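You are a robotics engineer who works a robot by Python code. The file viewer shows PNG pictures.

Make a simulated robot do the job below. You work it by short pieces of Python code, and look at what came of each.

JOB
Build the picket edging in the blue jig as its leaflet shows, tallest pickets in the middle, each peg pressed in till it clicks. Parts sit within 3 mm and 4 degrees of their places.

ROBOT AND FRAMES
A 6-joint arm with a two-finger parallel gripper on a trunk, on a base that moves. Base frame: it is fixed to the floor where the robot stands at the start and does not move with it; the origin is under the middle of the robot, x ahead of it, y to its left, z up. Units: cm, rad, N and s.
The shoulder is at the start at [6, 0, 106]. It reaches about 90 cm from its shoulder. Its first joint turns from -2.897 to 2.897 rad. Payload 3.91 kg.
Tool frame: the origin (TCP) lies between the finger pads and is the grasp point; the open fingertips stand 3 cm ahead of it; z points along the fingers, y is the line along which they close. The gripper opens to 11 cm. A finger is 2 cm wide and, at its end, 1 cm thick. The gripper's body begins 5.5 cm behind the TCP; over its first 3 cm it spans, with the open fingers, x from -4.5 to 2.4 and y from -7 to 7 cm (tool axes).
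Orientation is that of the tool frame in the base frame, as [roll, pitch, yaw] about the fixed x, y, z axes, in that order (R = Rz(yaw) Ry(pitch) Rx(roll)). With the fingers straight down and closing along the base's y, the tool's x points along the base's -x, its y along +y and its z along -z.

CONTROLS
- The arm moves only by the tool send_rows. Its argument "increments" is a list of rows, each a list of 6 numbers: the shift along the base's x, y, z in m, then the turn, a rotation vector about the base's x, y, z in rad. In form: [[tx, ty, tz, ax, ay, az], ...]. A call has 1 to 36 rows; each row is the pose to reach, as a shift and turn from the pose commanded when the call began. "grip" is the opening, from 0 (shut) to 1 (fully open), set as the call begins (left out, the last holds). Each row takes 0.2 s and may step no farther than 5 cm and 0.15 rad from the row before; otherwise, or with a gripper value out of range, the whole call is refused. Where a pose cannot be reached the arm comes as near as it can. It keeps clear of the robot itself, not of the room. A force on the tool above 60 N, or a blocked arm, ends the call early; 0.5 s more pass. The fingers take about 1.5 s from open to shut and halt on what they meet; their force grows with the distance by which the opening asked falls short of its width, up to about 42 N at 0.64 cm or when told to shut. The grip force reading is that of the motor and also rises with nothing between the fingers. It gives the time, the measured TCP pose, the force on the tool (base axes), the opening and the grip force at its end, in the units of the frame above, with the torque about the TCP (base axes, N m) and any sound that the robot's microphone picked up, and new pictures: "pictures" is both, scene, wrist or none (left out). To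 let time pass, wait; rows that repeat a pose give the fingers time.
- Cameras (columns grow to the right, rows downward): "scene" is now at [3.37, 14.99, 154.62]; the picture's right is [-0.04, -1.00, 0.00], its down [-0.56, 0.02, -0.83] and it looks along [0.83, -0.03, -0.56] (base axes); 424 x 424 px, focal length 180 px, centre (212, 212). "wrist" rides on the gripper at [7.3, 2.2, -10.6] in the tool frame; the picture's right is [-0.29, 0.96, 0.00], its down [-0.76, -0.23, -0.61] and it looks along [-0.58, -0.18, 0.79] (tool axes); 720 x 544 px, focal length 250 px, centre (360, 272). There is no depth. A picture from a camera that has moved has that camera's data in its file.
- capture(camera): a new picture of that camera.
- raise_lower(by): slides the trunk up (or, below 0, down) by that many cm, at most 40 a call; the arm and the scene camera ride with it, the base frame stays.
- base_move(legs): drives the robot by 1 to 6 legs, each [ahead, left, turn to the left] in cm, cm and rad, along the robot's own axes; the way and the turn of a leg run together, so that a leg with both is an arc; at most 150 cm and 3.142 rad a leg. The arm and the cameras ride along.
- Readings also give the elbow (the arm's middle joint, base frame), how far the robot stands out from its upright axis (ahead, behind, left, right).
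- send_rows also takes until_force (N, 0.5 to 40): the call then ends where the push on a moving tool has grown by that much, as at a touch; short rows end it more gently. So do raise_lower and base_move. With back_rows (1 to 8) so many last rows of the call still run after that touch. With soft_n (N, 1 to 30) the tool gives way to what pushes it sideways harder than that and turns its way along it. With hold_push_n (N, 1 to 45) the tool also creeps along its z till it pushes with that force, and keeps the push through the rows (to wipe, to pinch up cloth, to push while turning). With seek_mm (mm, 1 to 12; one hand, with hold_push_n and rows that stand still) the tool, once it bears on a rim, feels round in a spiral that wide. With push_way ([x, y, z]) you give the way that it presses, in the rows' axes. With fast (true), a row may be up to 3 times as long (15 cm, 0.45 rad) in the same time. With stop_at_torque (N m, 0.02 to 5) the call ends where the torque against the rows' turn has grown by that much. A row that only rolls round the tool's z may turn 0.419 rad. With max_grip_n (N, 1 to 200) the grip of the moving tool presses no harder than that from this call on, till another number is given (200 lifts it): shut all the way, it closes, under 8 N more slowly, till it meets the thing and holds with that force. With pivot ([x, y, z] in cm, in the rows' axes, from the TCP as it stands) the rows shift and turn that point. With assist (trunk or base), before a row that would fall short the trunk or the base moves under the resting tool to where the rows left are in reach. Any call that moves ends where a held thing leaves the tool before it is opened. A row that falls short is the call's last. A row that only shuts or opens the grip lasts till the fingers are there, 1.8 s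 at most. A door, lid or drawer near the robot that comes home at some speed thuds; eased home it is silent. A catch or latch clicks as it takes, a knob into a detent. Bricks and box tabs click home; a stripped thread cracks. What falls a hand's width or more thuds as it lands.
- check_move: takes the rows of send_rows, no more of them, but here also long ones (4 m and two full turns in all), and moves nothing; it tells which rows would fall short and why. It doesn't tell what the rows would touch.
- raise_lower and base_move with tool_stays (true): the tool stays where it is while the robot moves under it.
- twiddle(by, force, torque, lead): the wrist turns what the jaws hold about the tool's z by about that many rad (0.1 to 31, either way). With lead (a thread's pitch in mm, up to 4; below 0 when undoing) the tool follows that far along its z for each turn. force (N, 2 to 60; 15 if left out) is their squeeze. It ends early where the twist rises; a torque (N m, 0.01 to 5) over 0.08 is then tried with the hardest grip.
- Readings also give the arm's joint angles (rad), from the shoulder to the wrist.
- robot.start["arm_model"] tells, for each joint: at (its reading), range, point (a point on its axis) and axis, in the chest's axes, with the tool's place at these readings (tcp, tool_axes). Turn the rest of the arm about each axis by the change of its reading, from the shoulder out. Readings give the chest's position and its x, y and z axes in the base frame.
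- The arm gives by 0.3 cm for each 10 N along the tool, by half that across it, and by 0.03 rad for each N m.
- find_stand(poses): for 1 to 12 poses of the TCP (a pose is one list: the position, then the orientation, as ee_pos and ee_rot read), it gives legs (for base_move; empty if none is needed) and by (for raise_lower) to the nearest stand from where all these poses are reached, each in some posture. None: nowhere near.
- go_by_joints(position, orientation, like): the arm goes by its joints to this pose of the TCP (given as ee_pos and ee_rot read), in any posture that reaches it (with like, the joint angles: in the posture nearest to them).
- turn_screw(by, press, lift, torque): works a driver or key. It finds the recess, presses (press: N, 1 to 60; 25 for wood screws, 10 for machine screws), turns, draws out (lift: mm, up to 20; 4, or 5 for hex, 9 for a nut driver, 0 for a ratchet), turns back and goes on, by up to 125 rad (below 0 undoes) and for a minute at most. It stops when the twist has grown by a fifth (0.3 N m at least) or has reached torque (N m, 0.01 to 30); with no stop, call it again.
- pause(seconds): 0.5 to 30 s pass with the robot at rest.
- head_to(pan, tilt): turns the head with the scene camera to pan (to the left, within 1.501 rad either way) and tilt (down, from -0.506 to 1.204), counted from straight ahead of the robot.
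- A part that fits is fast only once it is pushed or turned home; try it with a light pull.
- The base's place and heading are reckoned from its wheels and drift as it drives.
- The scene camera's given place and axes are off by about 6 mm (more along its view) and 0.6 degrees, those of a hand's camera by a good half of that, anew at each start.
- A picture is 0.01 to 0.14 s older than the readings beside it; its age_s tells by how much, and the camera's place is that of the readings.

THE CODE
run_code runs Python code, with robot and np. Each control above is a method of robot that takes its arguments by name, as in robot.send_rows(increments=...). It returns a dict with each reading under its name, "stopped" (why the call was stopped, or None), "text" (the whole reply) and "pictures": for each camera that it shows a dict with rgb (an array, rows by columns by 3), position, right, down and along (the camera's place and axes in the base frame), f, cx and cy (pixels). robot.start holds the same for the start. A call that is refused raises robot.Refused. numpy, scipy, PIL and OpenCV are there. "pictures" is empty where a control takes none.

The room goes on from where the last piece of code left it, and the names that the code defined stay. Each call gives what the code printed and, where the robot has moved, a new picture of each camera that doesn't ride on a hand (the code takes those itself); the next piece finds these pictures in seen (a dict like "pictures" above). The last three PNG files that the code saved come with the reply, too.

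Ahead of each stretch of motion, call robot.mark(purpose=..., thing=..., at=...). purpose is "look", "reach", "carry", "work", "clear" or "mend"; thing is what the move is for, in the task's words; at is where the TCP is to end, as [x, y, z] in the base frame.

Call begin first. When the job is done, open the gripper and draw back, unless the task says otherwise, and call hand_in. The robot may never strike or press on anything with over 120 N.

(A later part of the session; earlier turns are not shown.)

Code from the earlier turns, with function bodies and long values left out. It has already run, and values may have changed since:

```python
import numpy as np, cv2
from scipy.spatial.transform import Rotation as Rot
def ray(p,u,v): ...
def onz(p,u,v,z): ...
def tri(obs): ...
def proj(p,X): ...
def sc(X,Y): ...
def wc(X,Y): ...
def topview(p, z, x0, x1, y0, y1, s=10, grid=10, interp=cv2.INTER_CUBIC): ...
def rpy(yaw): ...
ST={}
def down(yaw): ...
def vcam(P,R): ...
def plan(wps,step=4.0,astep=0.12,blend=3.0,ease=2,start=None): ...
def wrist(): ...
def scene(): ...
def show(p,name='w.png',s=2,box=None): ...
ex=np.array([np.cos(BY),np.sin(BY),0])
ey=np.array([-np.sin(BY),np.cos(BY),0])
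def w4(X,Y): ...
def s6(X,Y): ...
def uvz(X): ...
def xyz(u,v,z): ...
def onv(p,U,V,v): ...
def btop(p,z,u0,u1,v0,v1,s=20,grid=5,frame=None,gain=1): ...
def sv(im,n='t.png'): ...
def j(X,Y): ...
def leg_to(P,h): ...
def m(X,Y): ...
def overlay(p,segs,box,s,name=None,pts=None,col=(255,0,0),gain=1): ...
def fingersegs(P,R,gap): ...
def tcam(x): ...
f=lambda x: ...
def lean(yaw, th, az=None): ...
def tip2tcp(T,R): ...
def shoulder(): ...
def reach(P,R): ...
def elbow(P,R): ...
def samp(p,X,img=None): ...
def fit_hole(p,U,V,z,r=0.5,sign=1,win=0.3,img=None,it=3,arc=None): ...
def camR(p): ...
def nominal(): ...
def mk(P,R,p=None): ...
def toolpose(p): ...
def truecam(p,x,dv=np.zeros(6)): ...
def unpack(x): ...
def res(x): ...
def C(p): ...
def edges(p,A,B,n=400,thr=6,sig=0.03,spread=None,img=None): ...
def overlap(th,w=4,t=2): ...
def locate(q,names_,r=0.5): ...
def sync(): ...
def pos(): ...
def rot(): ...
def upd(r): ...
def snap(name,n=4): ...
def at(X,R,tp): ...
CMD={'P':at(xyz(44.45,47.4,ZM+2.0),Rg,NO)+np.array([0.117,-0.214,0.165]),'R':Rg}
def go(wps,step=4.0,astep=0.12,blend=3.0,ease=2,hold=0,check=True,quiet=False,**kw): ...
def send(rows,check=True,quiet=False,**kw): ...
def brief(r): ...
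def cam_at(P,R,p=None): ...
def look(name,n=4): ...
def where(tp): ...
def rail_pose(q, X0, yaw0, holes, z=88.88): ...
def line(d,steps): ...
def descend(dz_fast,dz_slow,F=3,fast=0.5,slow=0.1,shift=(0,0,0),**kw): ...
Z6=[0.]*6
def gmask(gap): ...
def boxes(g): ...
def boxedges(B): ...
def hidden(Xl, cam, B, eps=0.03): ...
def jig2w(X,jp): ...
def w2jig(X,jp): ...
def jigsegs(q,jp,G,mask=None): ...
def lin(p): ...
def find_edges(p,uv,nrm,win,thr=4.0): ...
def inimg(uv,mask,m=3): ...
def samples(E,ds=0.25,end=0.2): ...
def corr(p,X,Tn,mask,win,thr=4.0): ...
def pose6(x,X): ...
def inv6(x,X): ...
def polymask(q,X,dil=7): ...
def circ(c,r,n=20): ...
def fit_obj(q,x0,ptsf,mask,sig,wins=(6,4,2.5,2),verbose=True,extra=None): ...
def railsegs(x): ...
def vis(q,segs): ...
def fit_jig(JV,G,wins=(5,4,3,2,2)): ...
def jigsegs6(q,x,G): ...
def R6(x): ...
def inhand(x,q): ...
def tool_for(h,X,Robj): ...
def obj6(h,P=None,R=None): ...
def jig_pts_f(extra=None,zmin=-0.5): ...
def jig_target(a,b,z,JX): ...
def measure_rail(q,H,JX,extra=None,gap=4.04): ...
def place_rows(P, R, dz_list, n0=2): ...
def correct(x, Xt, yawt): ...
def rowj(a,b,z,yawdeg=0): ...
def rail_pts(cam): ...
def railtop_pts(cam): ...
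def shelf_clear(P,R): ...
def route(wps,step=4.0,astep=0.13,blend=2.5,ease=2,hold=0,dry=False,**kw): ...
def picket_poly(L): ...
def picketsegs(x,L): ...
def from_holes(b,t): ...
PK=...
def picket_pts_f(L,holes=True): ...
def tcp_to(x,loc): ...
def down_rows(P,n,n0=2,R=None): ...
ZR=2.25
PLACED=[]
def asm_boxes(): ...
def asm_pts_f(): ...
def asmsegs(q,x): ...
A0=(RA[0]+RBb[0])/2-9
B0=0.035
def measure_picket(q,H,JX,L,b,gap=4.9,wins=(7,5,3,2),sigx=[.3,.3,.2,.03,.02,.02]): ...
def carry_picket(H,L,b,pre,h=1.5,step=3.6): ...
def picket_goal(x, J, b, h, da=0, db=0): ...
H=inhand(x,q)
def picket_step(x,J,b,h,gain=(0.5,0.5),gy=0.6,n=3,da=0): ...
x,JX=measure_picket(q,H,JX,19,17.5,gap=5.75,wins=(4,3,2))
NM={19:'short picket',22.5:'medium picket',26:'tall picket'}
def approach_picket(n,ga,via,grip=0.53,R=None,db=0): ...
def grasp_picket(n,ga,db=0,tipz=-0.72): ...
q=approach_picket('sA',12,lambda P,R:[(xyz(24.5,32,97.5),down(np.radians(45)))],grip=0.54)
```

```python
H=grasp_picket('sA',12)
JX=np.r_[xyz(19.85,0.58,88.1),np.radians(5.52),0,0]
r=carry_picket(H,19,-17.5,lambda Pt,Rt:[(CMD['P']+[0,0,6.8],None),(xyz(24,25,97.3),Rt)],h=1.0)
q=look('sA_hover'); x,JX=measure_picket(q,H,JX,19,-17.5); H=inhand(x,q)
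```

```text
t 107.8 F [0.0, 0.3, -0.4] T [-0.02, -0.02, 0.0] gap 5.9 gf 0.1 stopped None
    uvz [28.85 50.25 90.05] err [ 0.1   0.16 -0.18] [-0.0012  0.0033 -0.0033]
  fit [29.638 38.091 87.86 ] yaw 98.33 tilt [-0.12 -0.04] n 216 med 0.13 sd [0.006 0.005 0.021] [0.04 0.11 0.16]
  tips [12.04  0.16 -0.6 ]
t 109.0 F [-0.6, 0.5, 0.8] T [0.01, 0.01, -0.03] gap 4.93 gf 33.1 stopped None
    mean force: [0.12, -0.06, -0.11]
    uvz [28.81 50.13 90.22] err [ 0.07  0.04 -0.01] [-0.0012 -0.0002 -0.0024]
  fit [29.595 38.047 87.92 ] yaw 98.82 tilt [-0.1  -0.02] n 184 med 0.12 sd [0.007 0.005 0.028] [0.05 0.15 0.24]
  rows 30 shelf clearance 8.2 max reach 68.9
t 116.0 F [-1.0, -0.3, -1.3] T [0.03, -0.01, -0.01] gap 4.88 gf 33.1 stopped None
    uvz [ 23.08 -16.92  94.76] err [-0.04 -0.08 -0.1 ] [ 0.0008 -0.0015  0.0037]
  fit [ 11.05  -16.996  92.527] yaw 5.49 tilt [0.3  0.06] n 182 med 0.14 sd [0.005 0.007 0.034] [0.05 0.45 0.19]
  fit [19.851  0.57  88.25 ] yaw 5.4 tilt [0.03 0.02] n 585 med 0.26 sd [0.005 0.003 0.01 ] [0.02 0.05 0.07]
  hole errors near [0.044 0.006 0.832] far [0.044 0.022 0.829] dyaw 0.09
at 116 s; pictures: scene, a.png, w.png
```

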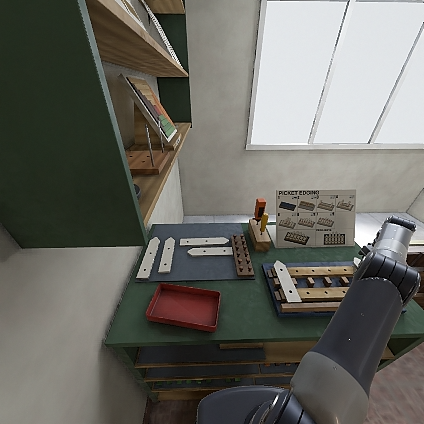

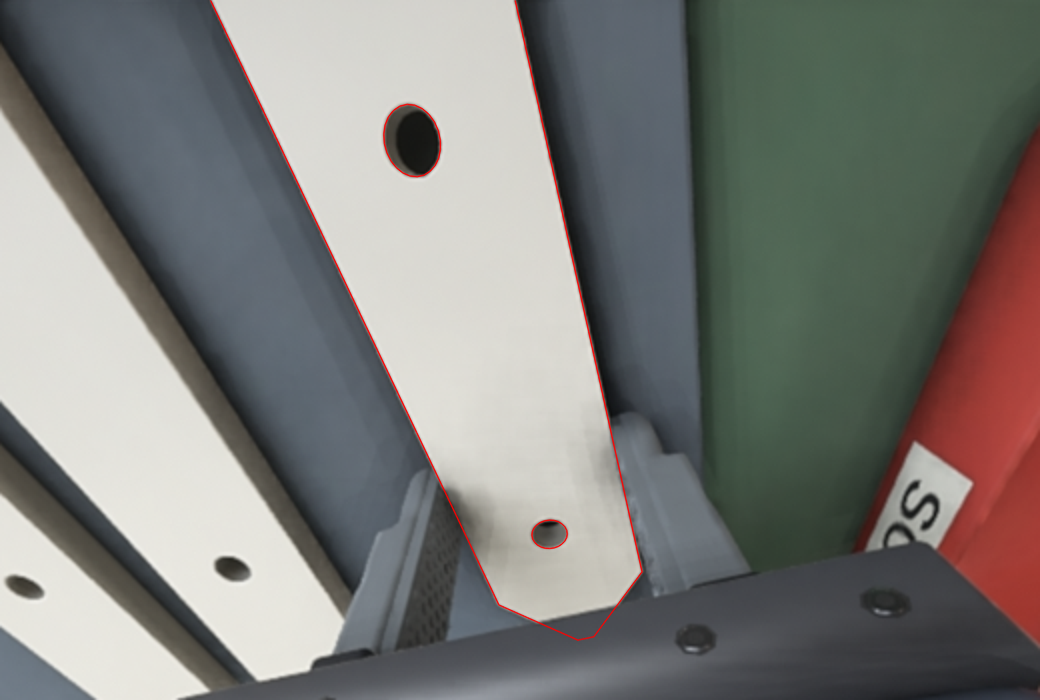

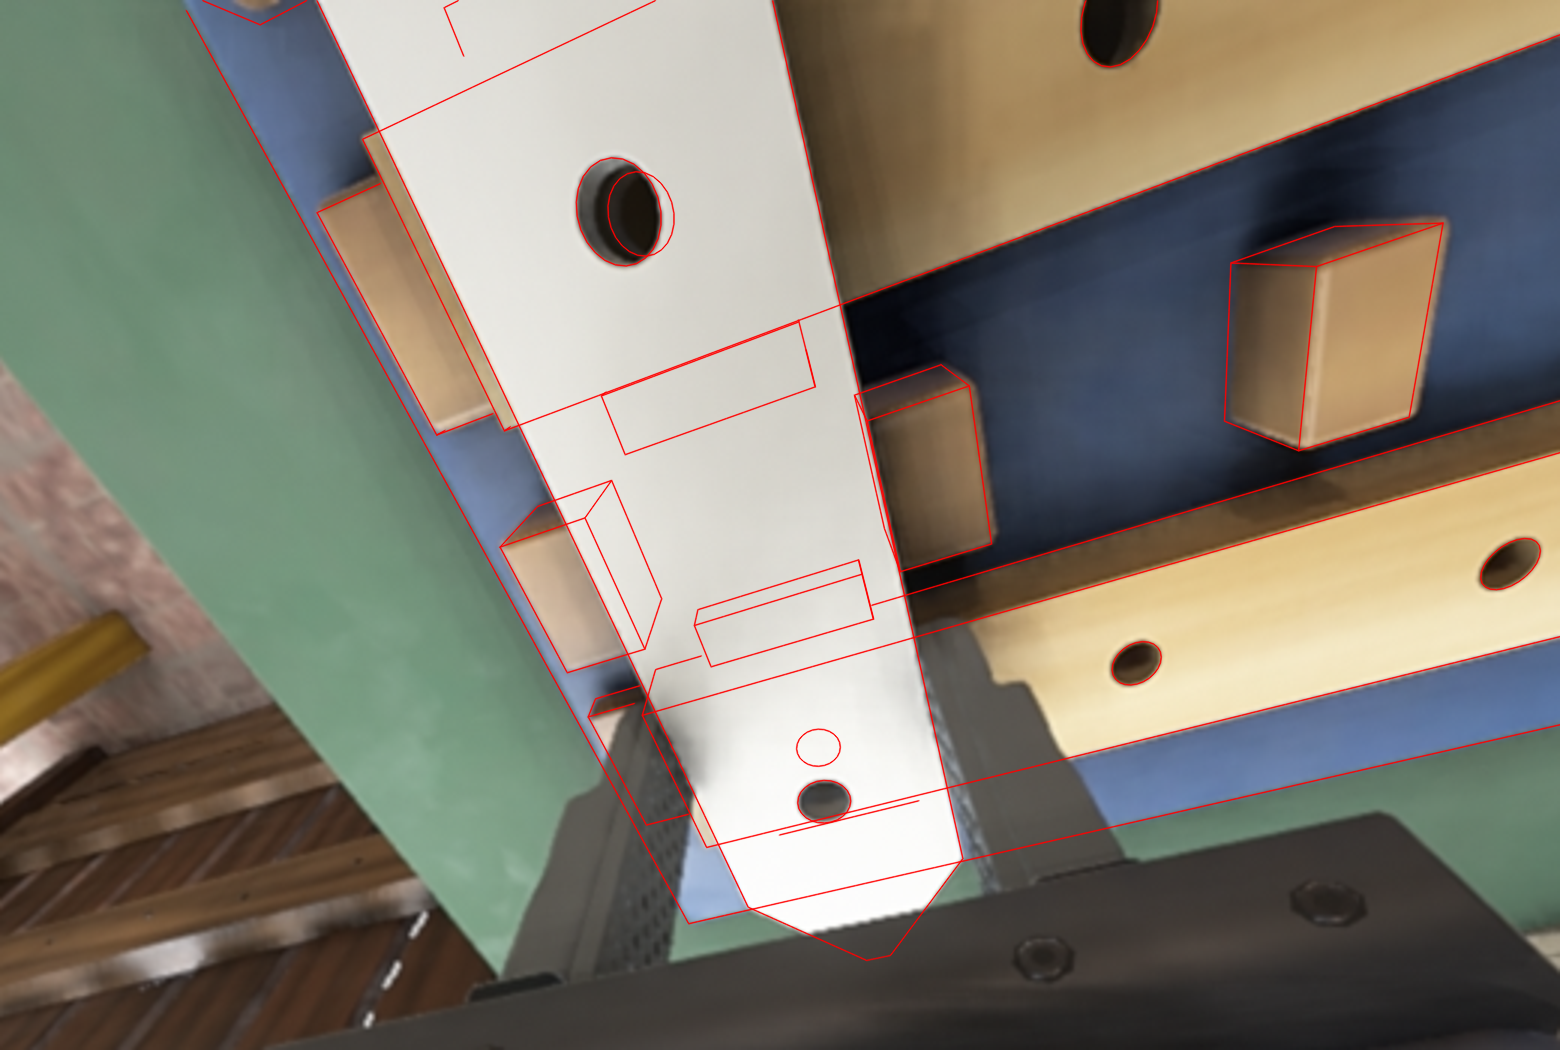

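```python
r=send(picket_step(x,JX,-17.5,0.08,gain=(0.3,0.5),gy=0,n=6),until_force=4)
q=look('sA_2'); x,JX=measure_picket(q,H,JX,19,-17.5,wins=(4,3,2))
```

```text
t 117.5 F [-0.2, 0.4, -1.5] T [-0.02, -0.02, 0.04] gap 4.88 gf 33.4 stopped None
    uvz [ 23.13 -16.93  94.14] err [ 0.03 -0.08  0.03] [0.0015 0.0008 0.0046]
  fit [ 11.037 -17.004  91.772] yaw 5.49 tilt [0.32 0.04] n 182 med 0.13 sd [0.005 0.007 0.034] [0.05 0.45 0.19]
  fit [19.774  0.597 87.993] yaw 5.37 tilt [-0.03 -0.04] n 567 med 0.25 sd [0.006 0.003 0.013] [0.02 0.06 0.08]
  hole errors near [ 0.121 -0.035  0.321] far [ 0.121 -0.013  0.314] dyaw 0.12
at 118 s; pictures: scene, w.png
```

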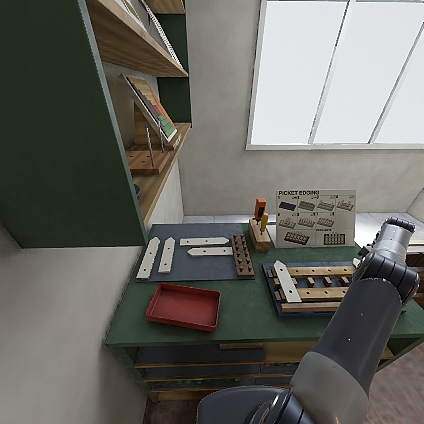

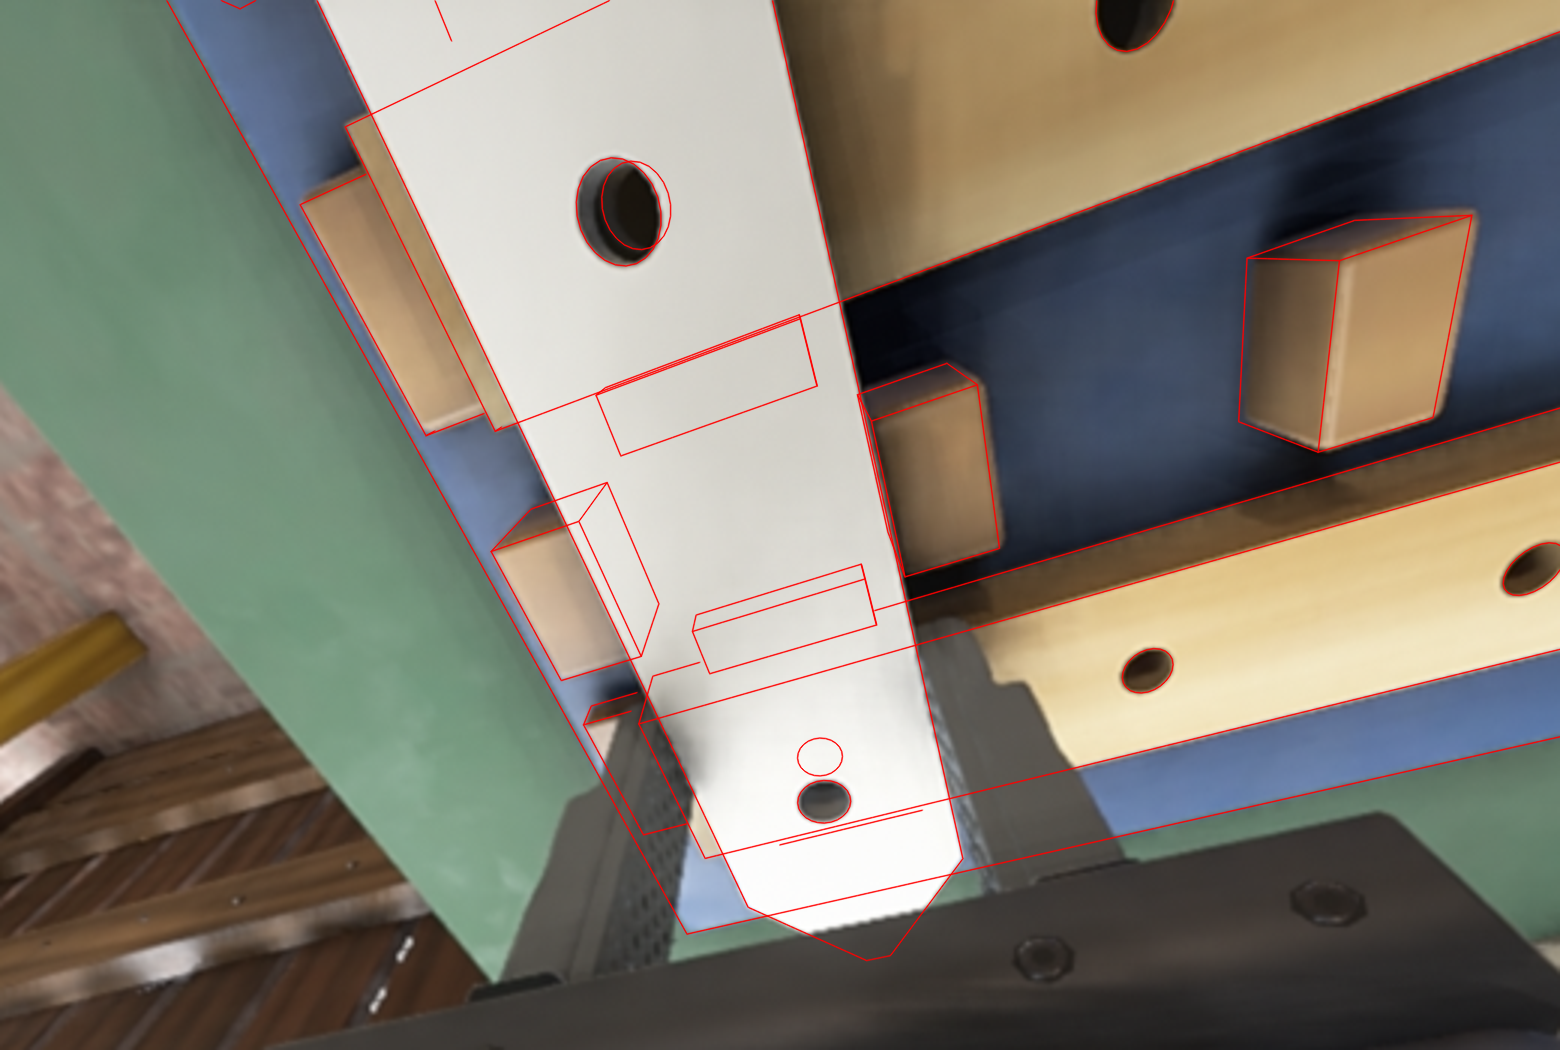

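```python
r=send(picket_step(x,JX,-17.5,-0.02,gain=(0.8,0.8),gy=0,n=3),until_force=4)
q=look('sA_3'); x,JX=measure_picket(q,H,JX,19,-17.5,wins=(4,3,2))
```

```text
t 118.5 F [-1.0, -0.3, 2.6] T [0.01, -0.01, 0.03] gap 4.88 gf 32.5 stopped None
    uvz [ 22.97 -16.86  93.81] err [-0.04 -0.04  0.04] [ 0.0009 -0.0003  0.0045]
  fit [ 10.942 -16.985  91.449] yaw 5.49 tilt [0.39 0.13] n 182 med 0.13 sd [0.005 0.007 0.033] [0.05 0.45 0.18]
  fit [19.844  0.562 87.936] yaw 5.32 tilt [-0.02 -0.15] n 565 med 0.23 sd [0.005 0.003 0.013] [0.02 0.06 0.08]
  hole errors near [-0.027  0.019  0.06 ] far [-0.027  0.048  0.019] dyaw 0.17
at 119 s; pictures: scene, w.png
```

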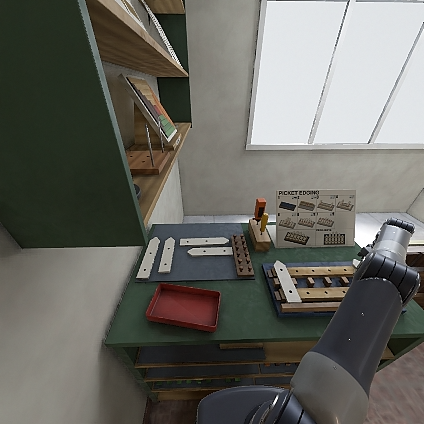

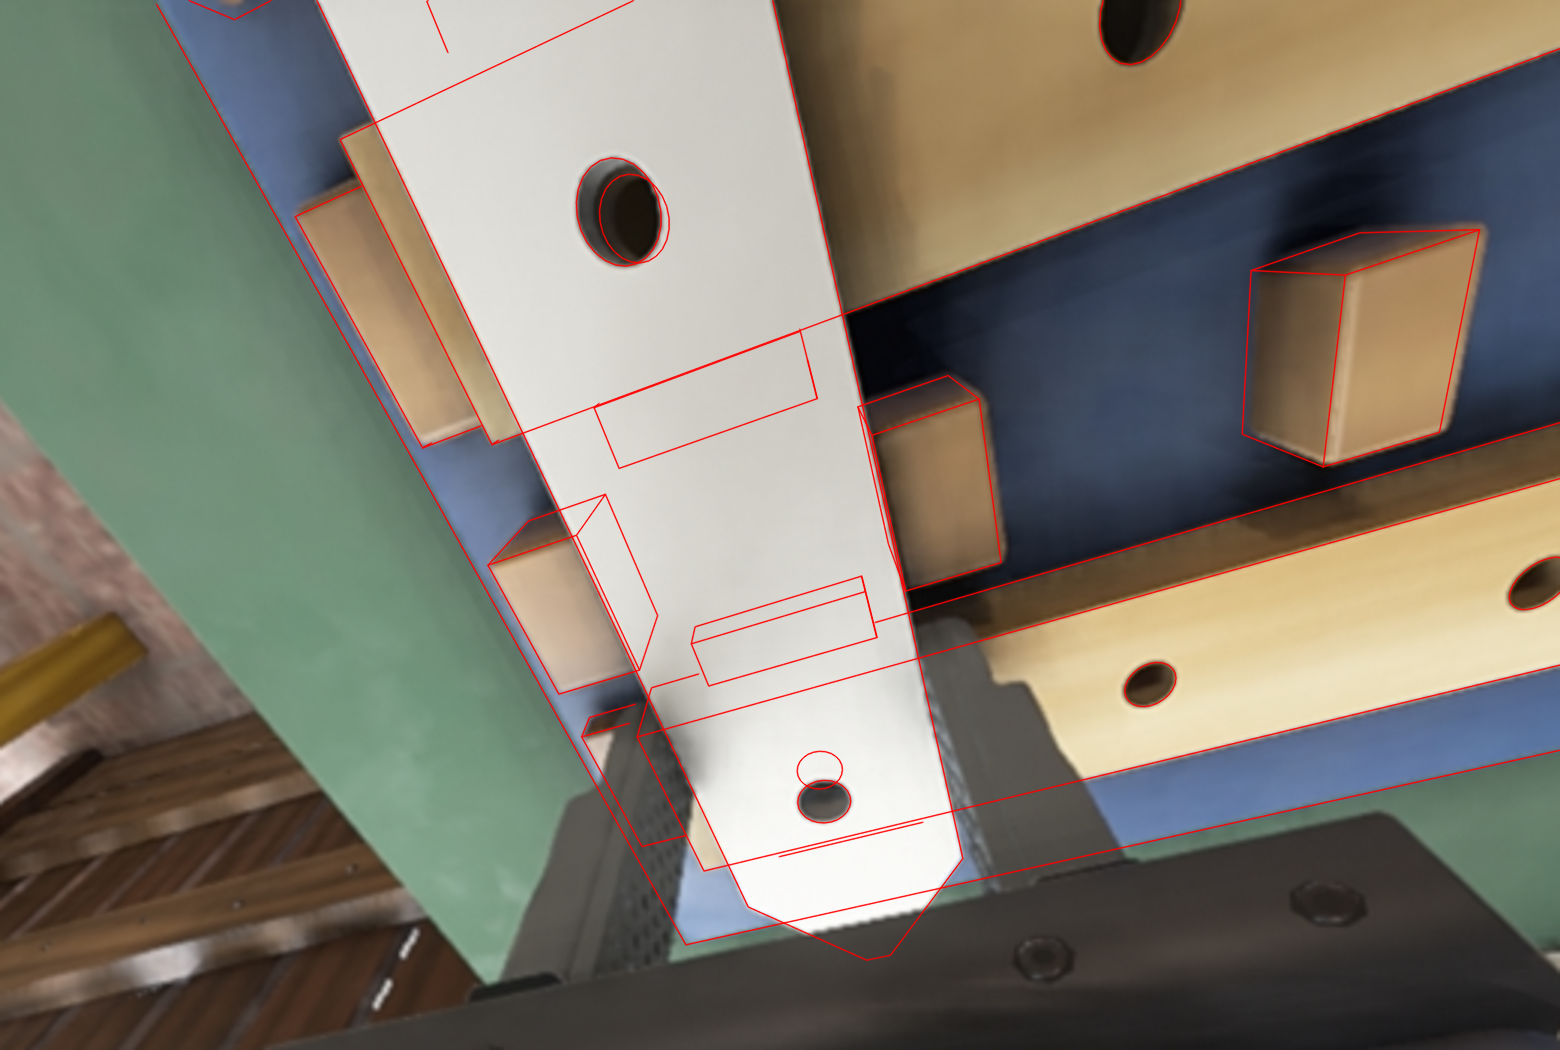

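```python
def release_picket(b,L,H):
    global JX
    robot.mark(purpose='clear',thing=NM[L],at=list(CMD['P']+[0,0,3]))
    r=send([Z6],grip=0.515)
    q=look('rel%g'%b); x,JX=measure_picket(q,H,JX,L,b,gap=5.7,wins=(4,3,2)); PLACED.append((b,L))
release_picket(-17.5,19,H)
q=approach_picket('mA',12,lambda P,R:[(xyz(24,18,97.5),down(np.radians(30))),(xyz(30,38,97.5),down(np.radians(75)))],grip=0.53)
```

```text
t 119.2 F [-0.5, -0.8, 0.1] T [-0.01, 0.01, 0.02] gap 5.71 gf 0.1 stopped None
    mean force: [-0.45, -0.11, 0.73]
    uvz [ 23.06 -16.83  93.74] err [ 0.05 -0.   -0.03] [ 0.0051  0.0016 -0.0056]
  fit [ 10.861 -17.081  91.576] yaw 5.84 tilt [0.38 0.08] n 213 med 0.12 sd [0.005 0.007 0.032] [0.04 0.41 0.17]
  fit [19.635  0.45  88.033] yaw 5.82 tilt [-0.18 -0.23] n 542 med 0.24 sd [0.005 0.003 0.012] [0.02 0.05 0.07]
  hole errors near [-0.046  0.094  0.046] far [-0.046  0.098  0.004] dyaw 0.02
  rows 22 shelf clearance 11.1 max reach 68.5
t 124.8 F [-0.7, 0.3, 0.1] T [-0.01, -0.03, 0.02] gap 5.8 gf 0.0 stopped None
    uvz [39.36 48.69 92.33] err [ 0.13 -0.05 -0.12] [-0.      0.0017 -0.0023]
  fit [39.313 37.049 87.965] yaw 95.94 tilt [0.07 0.03] n 253 med 0.1 sd [0.006 0.006 0.024] [0.03 0.12 0.16]
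  tips in picket [11.7  -0.16  1.47]
at 125 s; pictures: scene, w.png
```

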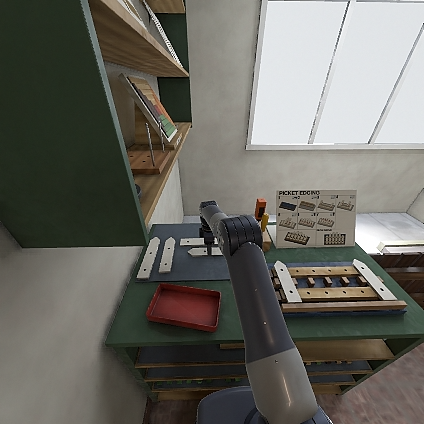

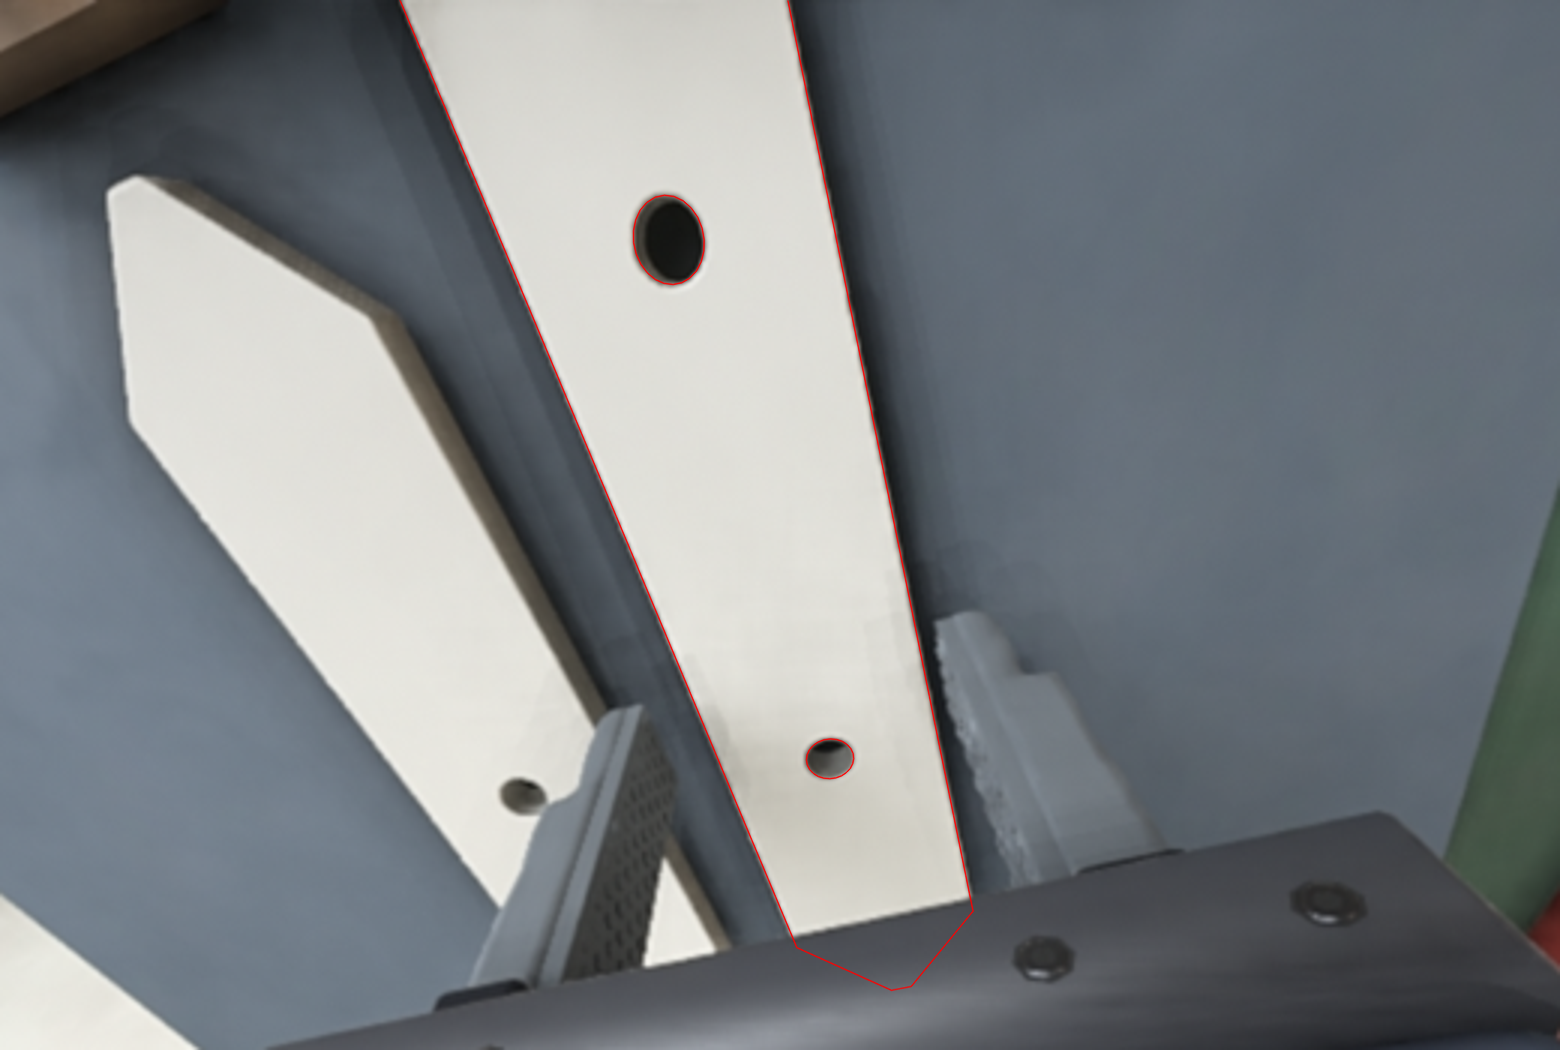

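```python
x=fit_obj(q,PK['tA'][0],picket_pts_f(26),gmask(5.8),np.array([.5,.5,.1,.03,.003,.003]),wins=(9,6,4,2)); PK['tA']=(x,26)
H=grasp_picket('mA',12,db=-0.05)
JX=np.r_[xyz(19.8,0.56,88.05),np.radians(5.5),0,0]
r=carry_picket(H,22.5,-10.5,lambda Pt,Rt:[(CMD['P']+[0,0,6.8]+0.3*ey,None),(xyz(30,42,97.3),down(np.radians(70))),(xyz(23.5,22,97.3),Rt)],h=1.05)
q=look('mA_hover'); x,JX=measure_picket(q,H,JX,22.5,-10.5); H=inhand(x,q)
```

```text
fit [45.94  64.163 87.888] yaw -82.94 tilt [0.04 0.01] n 129 med 0.06 sd [0.034 0.012 0.048] [0.1  0.14 0.15]
t 126.4 F [-0.3, -0.5, 0.2] T [0.01, 0.0, 0.02] gap 5.8 gf 0.0 stopped None
    uvz [39.2  49.14 90.21] err [ 0.07  0.1  -0.05] [-0.0015  0.0003 -0.0007]
  fit [39.385 36.991 87.765] yaw 95.94 tilt [0.06 0.11] n 218 med 0.12 sd [0.006 0.006 0.022] [0.04 0.11 0.16]
  tips [12.06  0.02 -0.52]
t 127.2 F [-0.1, -0.9, 0.4] T [-0.02, -0.03, 0.0] gap 4.91 gf 32.0 stopped None
    mean force: [0.02, 0.33, 0.0]
    uvz [39.18 49.11 90.22] err [ 0.05  0.07 -0.04] [-0.0025  0.0019 -0.0007]
  fit [39.403 36.995 87.789] yaw 96.07 tilt [0.11 0.23] n 180 med 0.1 sd [0.007 0.006 0.03 ] [0.05 0.17 0.26]
  rows 27 shelf clearance 9.8 max reach 63.7
t 133.6 F [0.9, 0.6, -1.0] T [-0.02, -0.03, 0.04] gap 4.91 gf 31.7 stopped None
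    uvz [22.91 -9.79 95.04] err [-0.05  0.07  0.02] [-0.0018 -0.0018 -0.0004]
  fit [ 10.912 -10.021  92.551] yaw 5.49 tilt [ 0.83 -0.05] n 181 med 0.13 sd [0.006 0.007 0.038] [0.06 0.5  0.21]
  fit [19.749  0.485 88.075] yaw 5.56 tilt [-0.03  0.13] n 587 med 0.26 sd [0.004 0.005 0.008] [0.02 0.03 0.07]
  hole errors near [0.049 0.089 1.021] far [0.049 0.076 1.067] dyaw -0.07
at 134 s; pictures: scene, a.png, w.png
```

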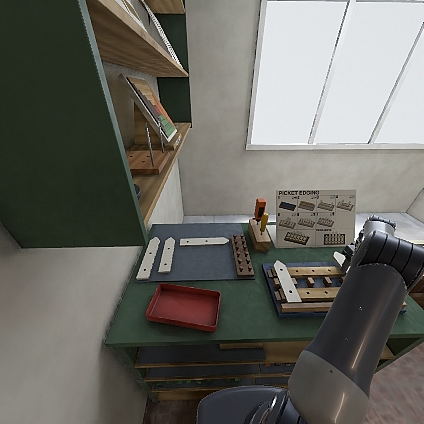

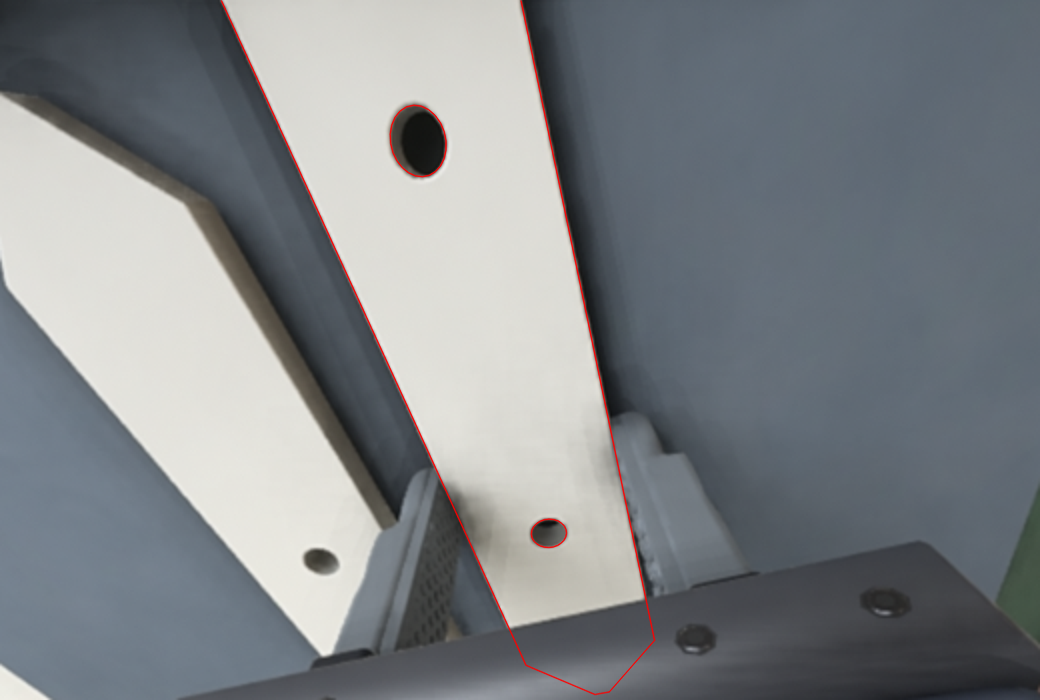

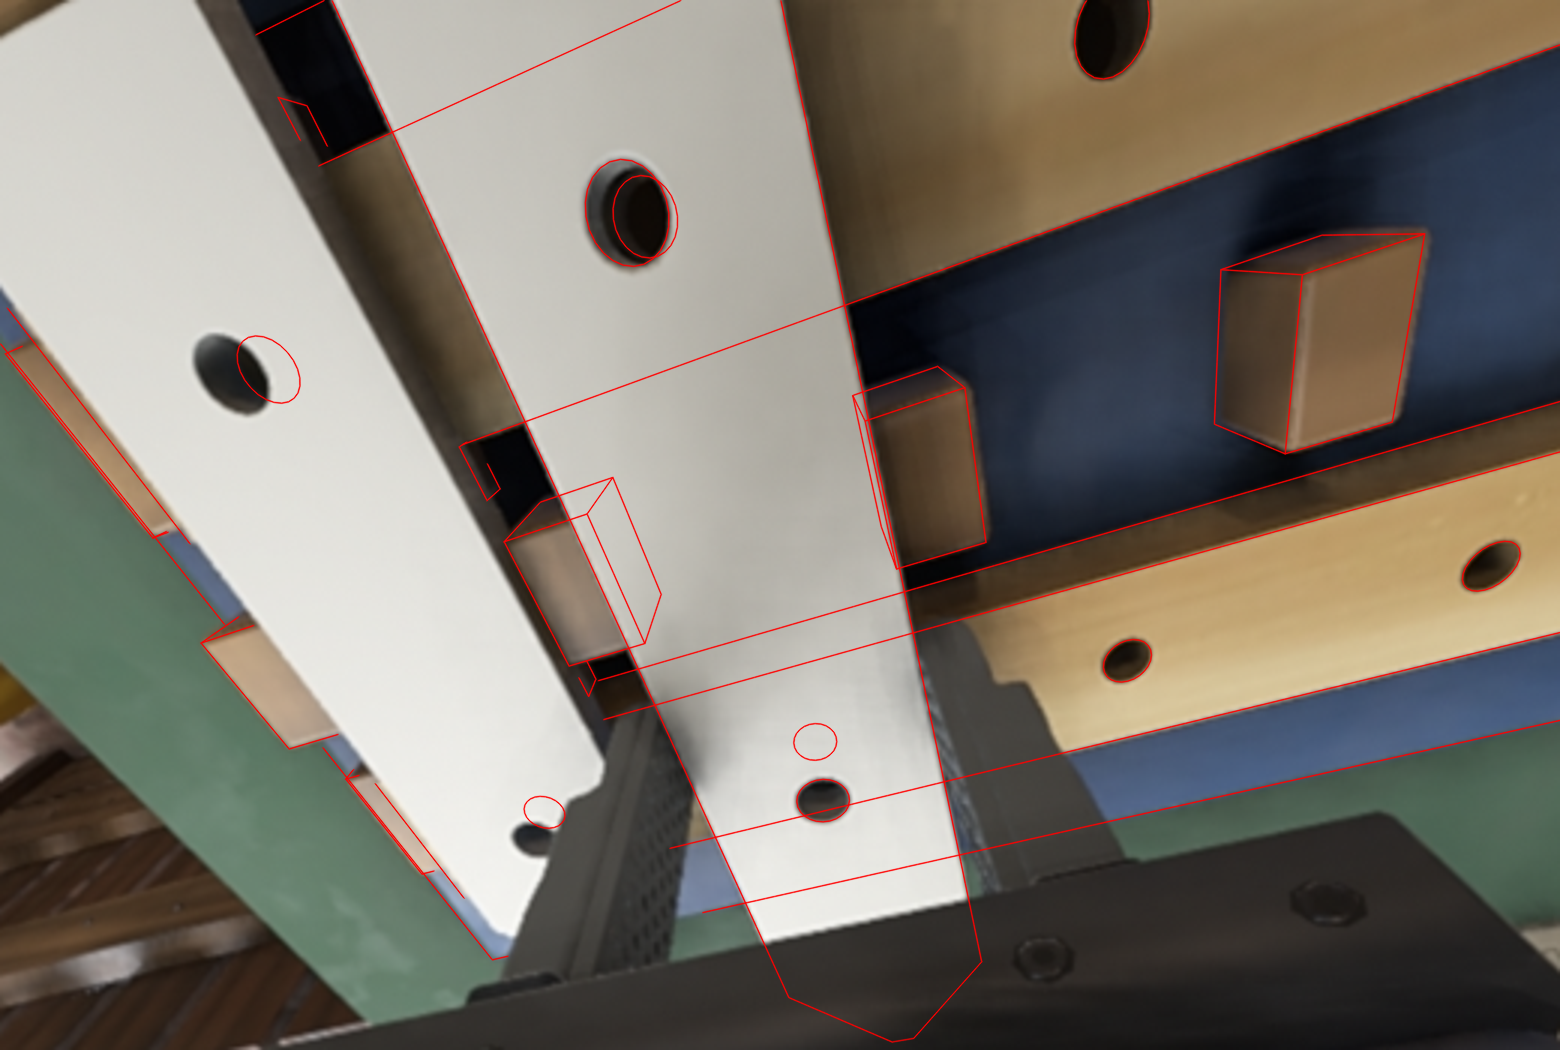

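```python
def perr(x,J,b): return inv6(J,pose6(x,np.array([9,0,-1.2])))-[A0+9,B0+b,ZR]
def lower_picket(x,J,H,L,b,tag):
    r=send(picket_step(x,J,b-0.03,0.1,gain=(0.7,0.6),gy=0.5,n=6,da=-0.03),until_force=4)
    q=look(tag+'_2'); x,J=measure_picket(q,H,J,L,b,wins=(5,3,2)); e=perr(x,J,b)
    if e[2]>0.45: print('not between the posts'); return x,J,False
    r=send(picket_step(x,J,b-0.03,-0.03,gain=(0.8,0.8),gy=0.5,n=3),until_force=4)
    q=look(tag+'_3'); x,J=measure_picket(q,H,J,L,b,wins=(4,3,2)); e=perr(x,J,b)
    return x,J,(abs(e[0])<0.07 and abs(e[1]+0.03)<0.075 and e[2]<0.12)
x,JX,ok=lower_picket(x,JX,H,22.5,-10.5,'mA'); print(ok)
```

```text
t 135.2 F [0.9, 2.3, 0.9] T [0.03, 0.01, -0.02] gap 4.91 gf 32.2 stopped None
    uvz [ 22.76 -10.01  94.17] err [-0.13 -0.1   0.09] [-0.     -0.0026 -0.0013]
  fit [ 10.863 -10.097  91.619] yaw 5.5 tilt [1.23 0.06] n 181 med 0.13 sd [0.006 0.007 0.038] [0.06 0.5  0.21]
  fit [19.824  0.545 88.038] yaw 5.62 tilt [-0.12  0.11] n 555 med 0.25 sd [0.004 0.005 0.009] [0.02 0.03 0.07]
  hole errors near [-0.086 -0.034  0.103] far [-0.087 -0.055  0.134] dyaw -0.12
t 136.1 F [-2.3, 0.2, 4.5] T [0.14, -0.02, 0.06] gap 4.91 gf 32.0 stopped None
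    uvz [ 23.07 -10.07  94.03] err [ 0.11 -0.15  0.1 ] [-0.0011  0.0009 -0.0017]
  fit [ 10.932 -10.094  91.465] yaw 5.57 tilt [1.16 0.04] n 181 med 0.15 sd [0.006 0.007 0.038] [0.06 0.5  0.21]
  fit [19.747  0.551 88.047] yaw 5.65 tilt [-0.04  0.01] n 537 med 0.27 sd [0.004 0.005 0.009] [0.02 0.04 0.08]
  hole errors near [ 0.058 -0.03  -0.034] far [ 0.058 -0.045 -0.019] dyaw -0.08
True
at 136 s; pictures: scene, w.png
```

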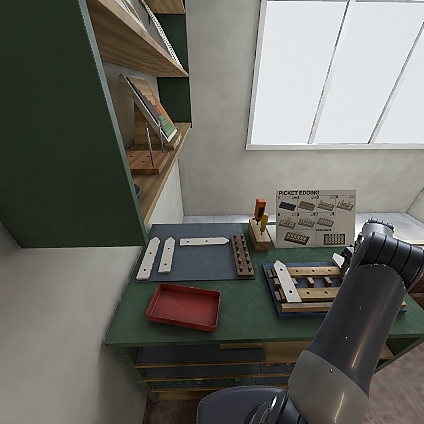

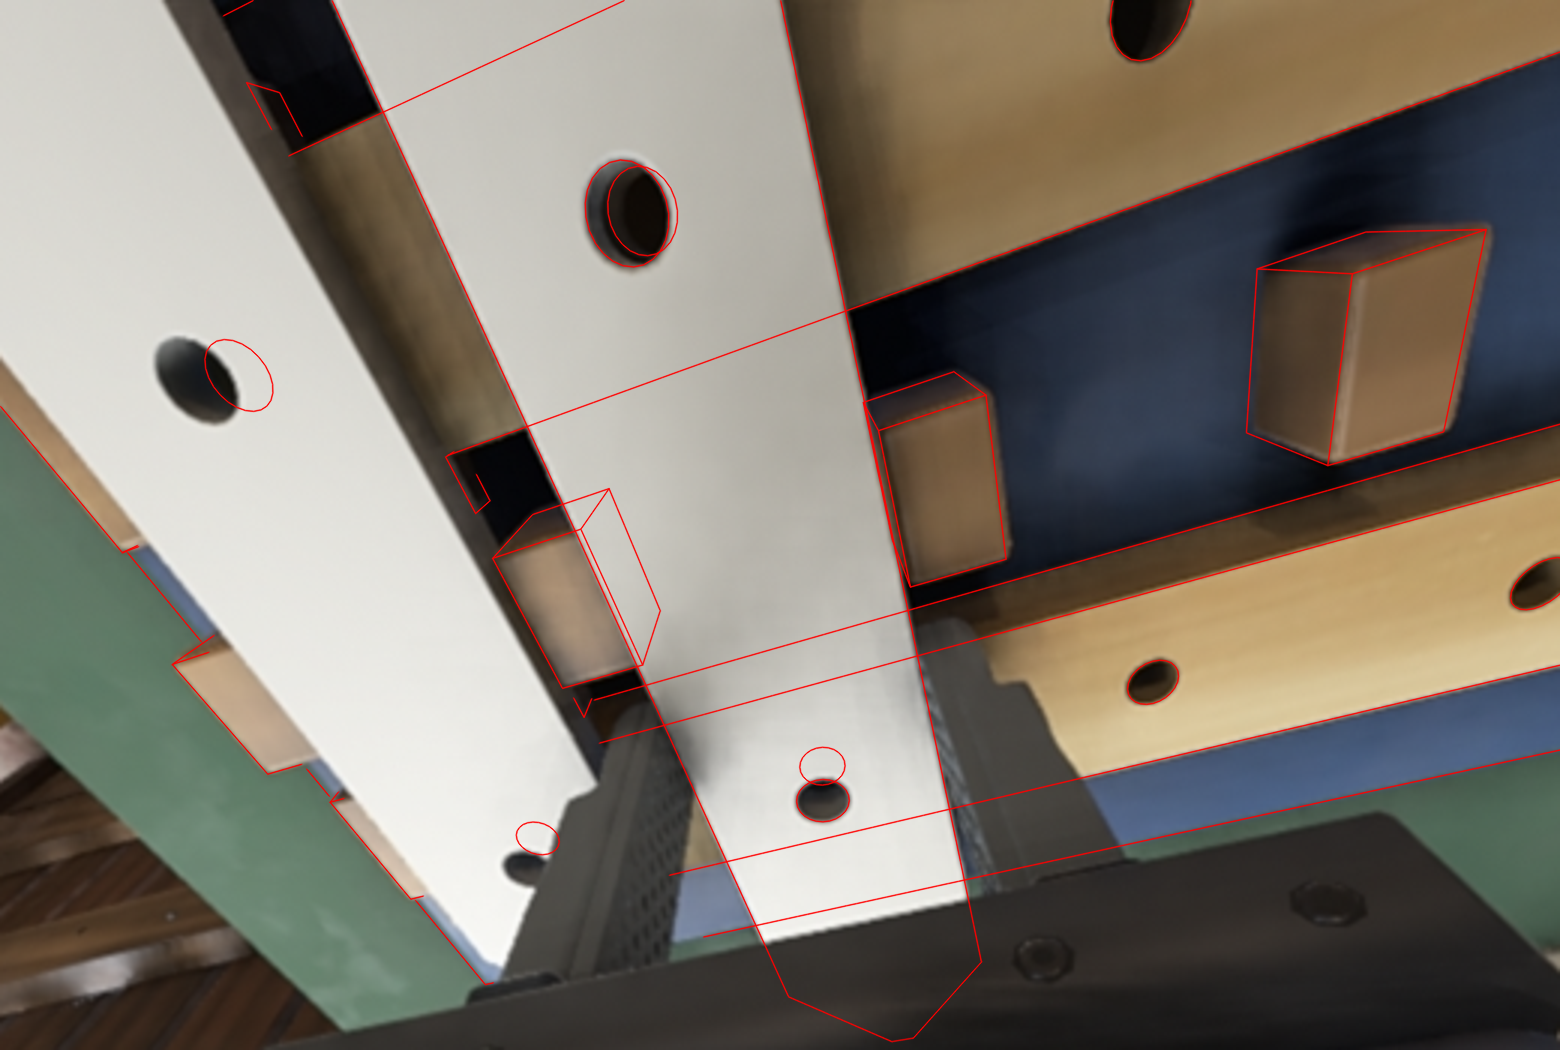

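```python
release_picket(-10.5,22.5,H)
x,L=PK['mB']; Rm=lean(x[3],np.radians(4.5),x[3]); print(reach(tip2tcp(pose6(x,np.array([12,0,-0.7])),Rm),Rm))
q=approach_picket('mB',12,lambda P,R:[(xyz(24.5,20,97.3),None),(xyz(29,42,97.3),R),(P+[0,0,3.2]-3*ey-2*ex,R)],grip=0.53,R=Rm)
```

```text
t 137.1 F [0.4, -0.1, 0.4] T [0.0, -0.04, -0.02] gap 5.72 gf 0.0 stopped None
    mean force: [-0.04, 0.0, -0.18]
    uvz [ 23.04 -10.09  94.04] err [ 0.08 -0.17  0.11] [-0.0018  0.0009 -0.0007]
  fit [ 10.953 -10.038  91.447] yaw 5.57 tilt [1.46 0.01] n 217 med 0.15 sd [0.006 0.007 0.035] [0.04 0.47 0.19]
  fit [19.768  0.583 88.043] yaw 5.61 tilt [-0.04 -0.03] n 531 med 0.26 sd [0.004 0.005 0.009] [0.02 0.04 0.08]
  hole errors near [ 0.07  -0.005 -0.042] far [ 0.07  -0.012 -0.023] dyaw -0.04
69.22425519166423
  rows 24 shelf clearance 2.7 max reach 69.5
t 142.9 F [0.2, 0.0, -0.1] T [-0.01, 0.03, 0.01] gap 5.8 gf 0.0 stopped None
    uvz [39.22 69.13 92.53] err [ 0.18 -0.09  0.11] [-0.0015 -0.0021 -0.0006]
  fit [27.308 68.586 87.783] yaw 7.12 tilt [0.01 0.11] n 261 med 0.12 sd [0.007 0.006 0.025] [0.03 0.16 0.12]
  tips in picket [11.98  0.17  1.66]
at 143 s; pictures: scene, w.png
```

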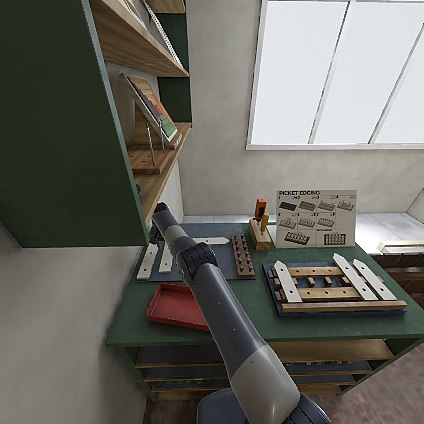

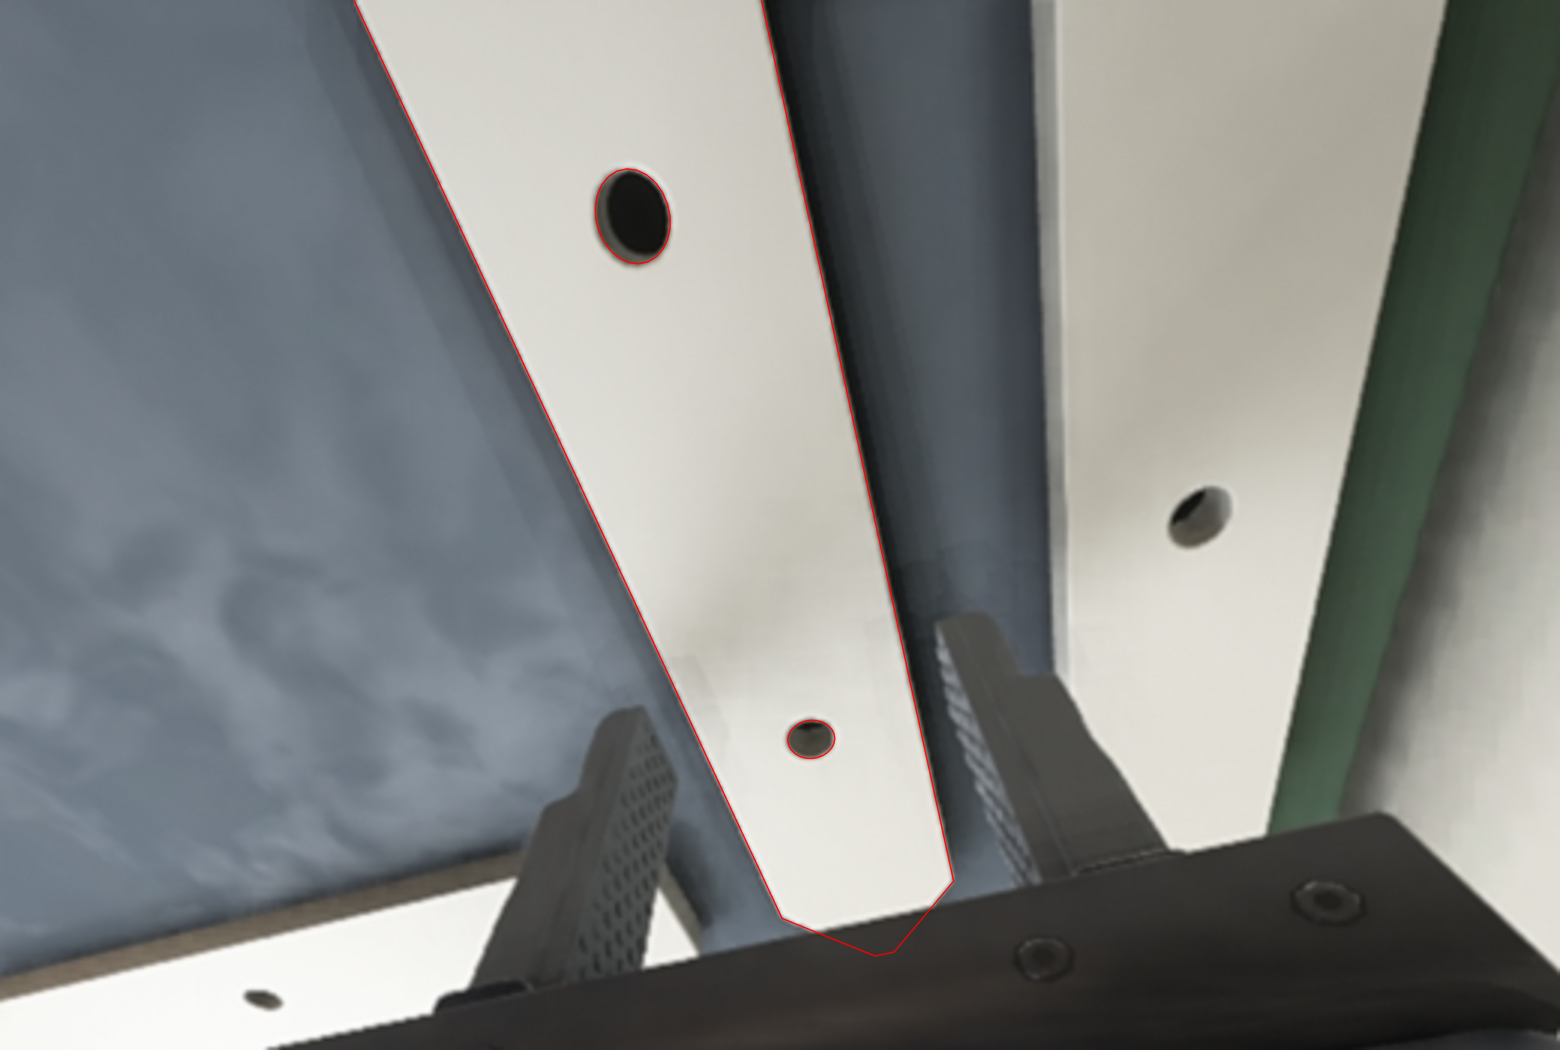

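```python
x=fit_obj(q,PK['tB'][0],picket_pts_f(26),gmask(5.8),np.array([.5,.5,.1,.03,.003,.003]),wins=(9,6,4,2)); PK['tB']=(x,26)
H=grasp_picket('mB',12,db=0.0,tipz=-0.7)
JX=np.r_[xyz(19.82,0.56,88.05),np.radians(5.55),0,0]
r=carry_picket(H,22.5,10.5,lambda Pt,Rt:[(CMD['P']+[0,0,2.8]-0.2*ex,None),(xyz(34,55,93.8),None),(xyz(27,42,97.2),Rt),(xyz(23.2,24,97.2),Rt)],h=1.05)
q=look('mB_hover'); x,JX=measure_picket(q,H,JX,22.5,10.5); H=inhand(x,q)
```

```text
fit [24.262 77.329 87.708] yaw 5.63 tilt [0.01 0.04] n 135 med 0.07 sd [0.016 0.022 0.036] [0.1  0.16 0.15]
t 144.6 F [0.2, -0.1, -0.3] T [0.03, 0.0, 0.02] gap 5.8 gf 0.1 stopped None
    uvz [39.14 68.91 90.06] err [ 0.09 -0.15  0.01] [-0.0017 -0.0023 -0.0017]
  fit [27.333 68.744 87.873] yaw 7.14 tilt [0.11 0.08] n 203 med 0.15 sd [0.007 0.006 0.02 ] [0.04 0.16 0.1 ]
  tips [11.97 -0.16 -0.8 ]
t 145.4 F [-0.2, 1.2, 0.2] T [0.04, -0.01, 0.02] gap 4.87 gf 31.5 stopped None
    mean force: [-0.35, 0.34, 0.49]
    uvz [39.19 68.85 90.02] err [ 0.14 -0.2  -0.03] [-0.0038 -0.0021  0.0009]
  fit [27.363 68.591 87.936] yaw 6.99 tilt [1.18 0.34] n 179 med 0.14 sd [0.006 0.007 0.03 ] [0.05 0.45 0.16]
  rows 21 shelf clearance 4.1 max reach 69.0
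t 150.1 F [-0.6, 0.0, -0.2] T [-0.01, 0.01, 0.01] gap 4.87 gf 32.0 stopped None
    uvz [22.38 10.83 94.84] err [ 0.05 -0.33  0.17] [-0.0031 -0.002  -0.0014]
  fit [10.664 10.96  92.514] yaw 5.61 tilt [1.4  0.22] n 178 med 0.13 sd [0.006 0.007 0.036] [0.05 0.49 0.19]
  fit [19.831  0.811 87.996] yaw 5.59 tilt [0.21 0.07] n 681 med 0.32 sd [0.002 0.005 0.005] [0.02 0.03 0.05]
  hole errors near [-1.00e-03 -2.17e-01  1.02e+00] far [-1.000e-03 -2.120e-01  1.014e+00] dyaw 0.03
at 150 s; pictures: scene, a.png, w.png
```

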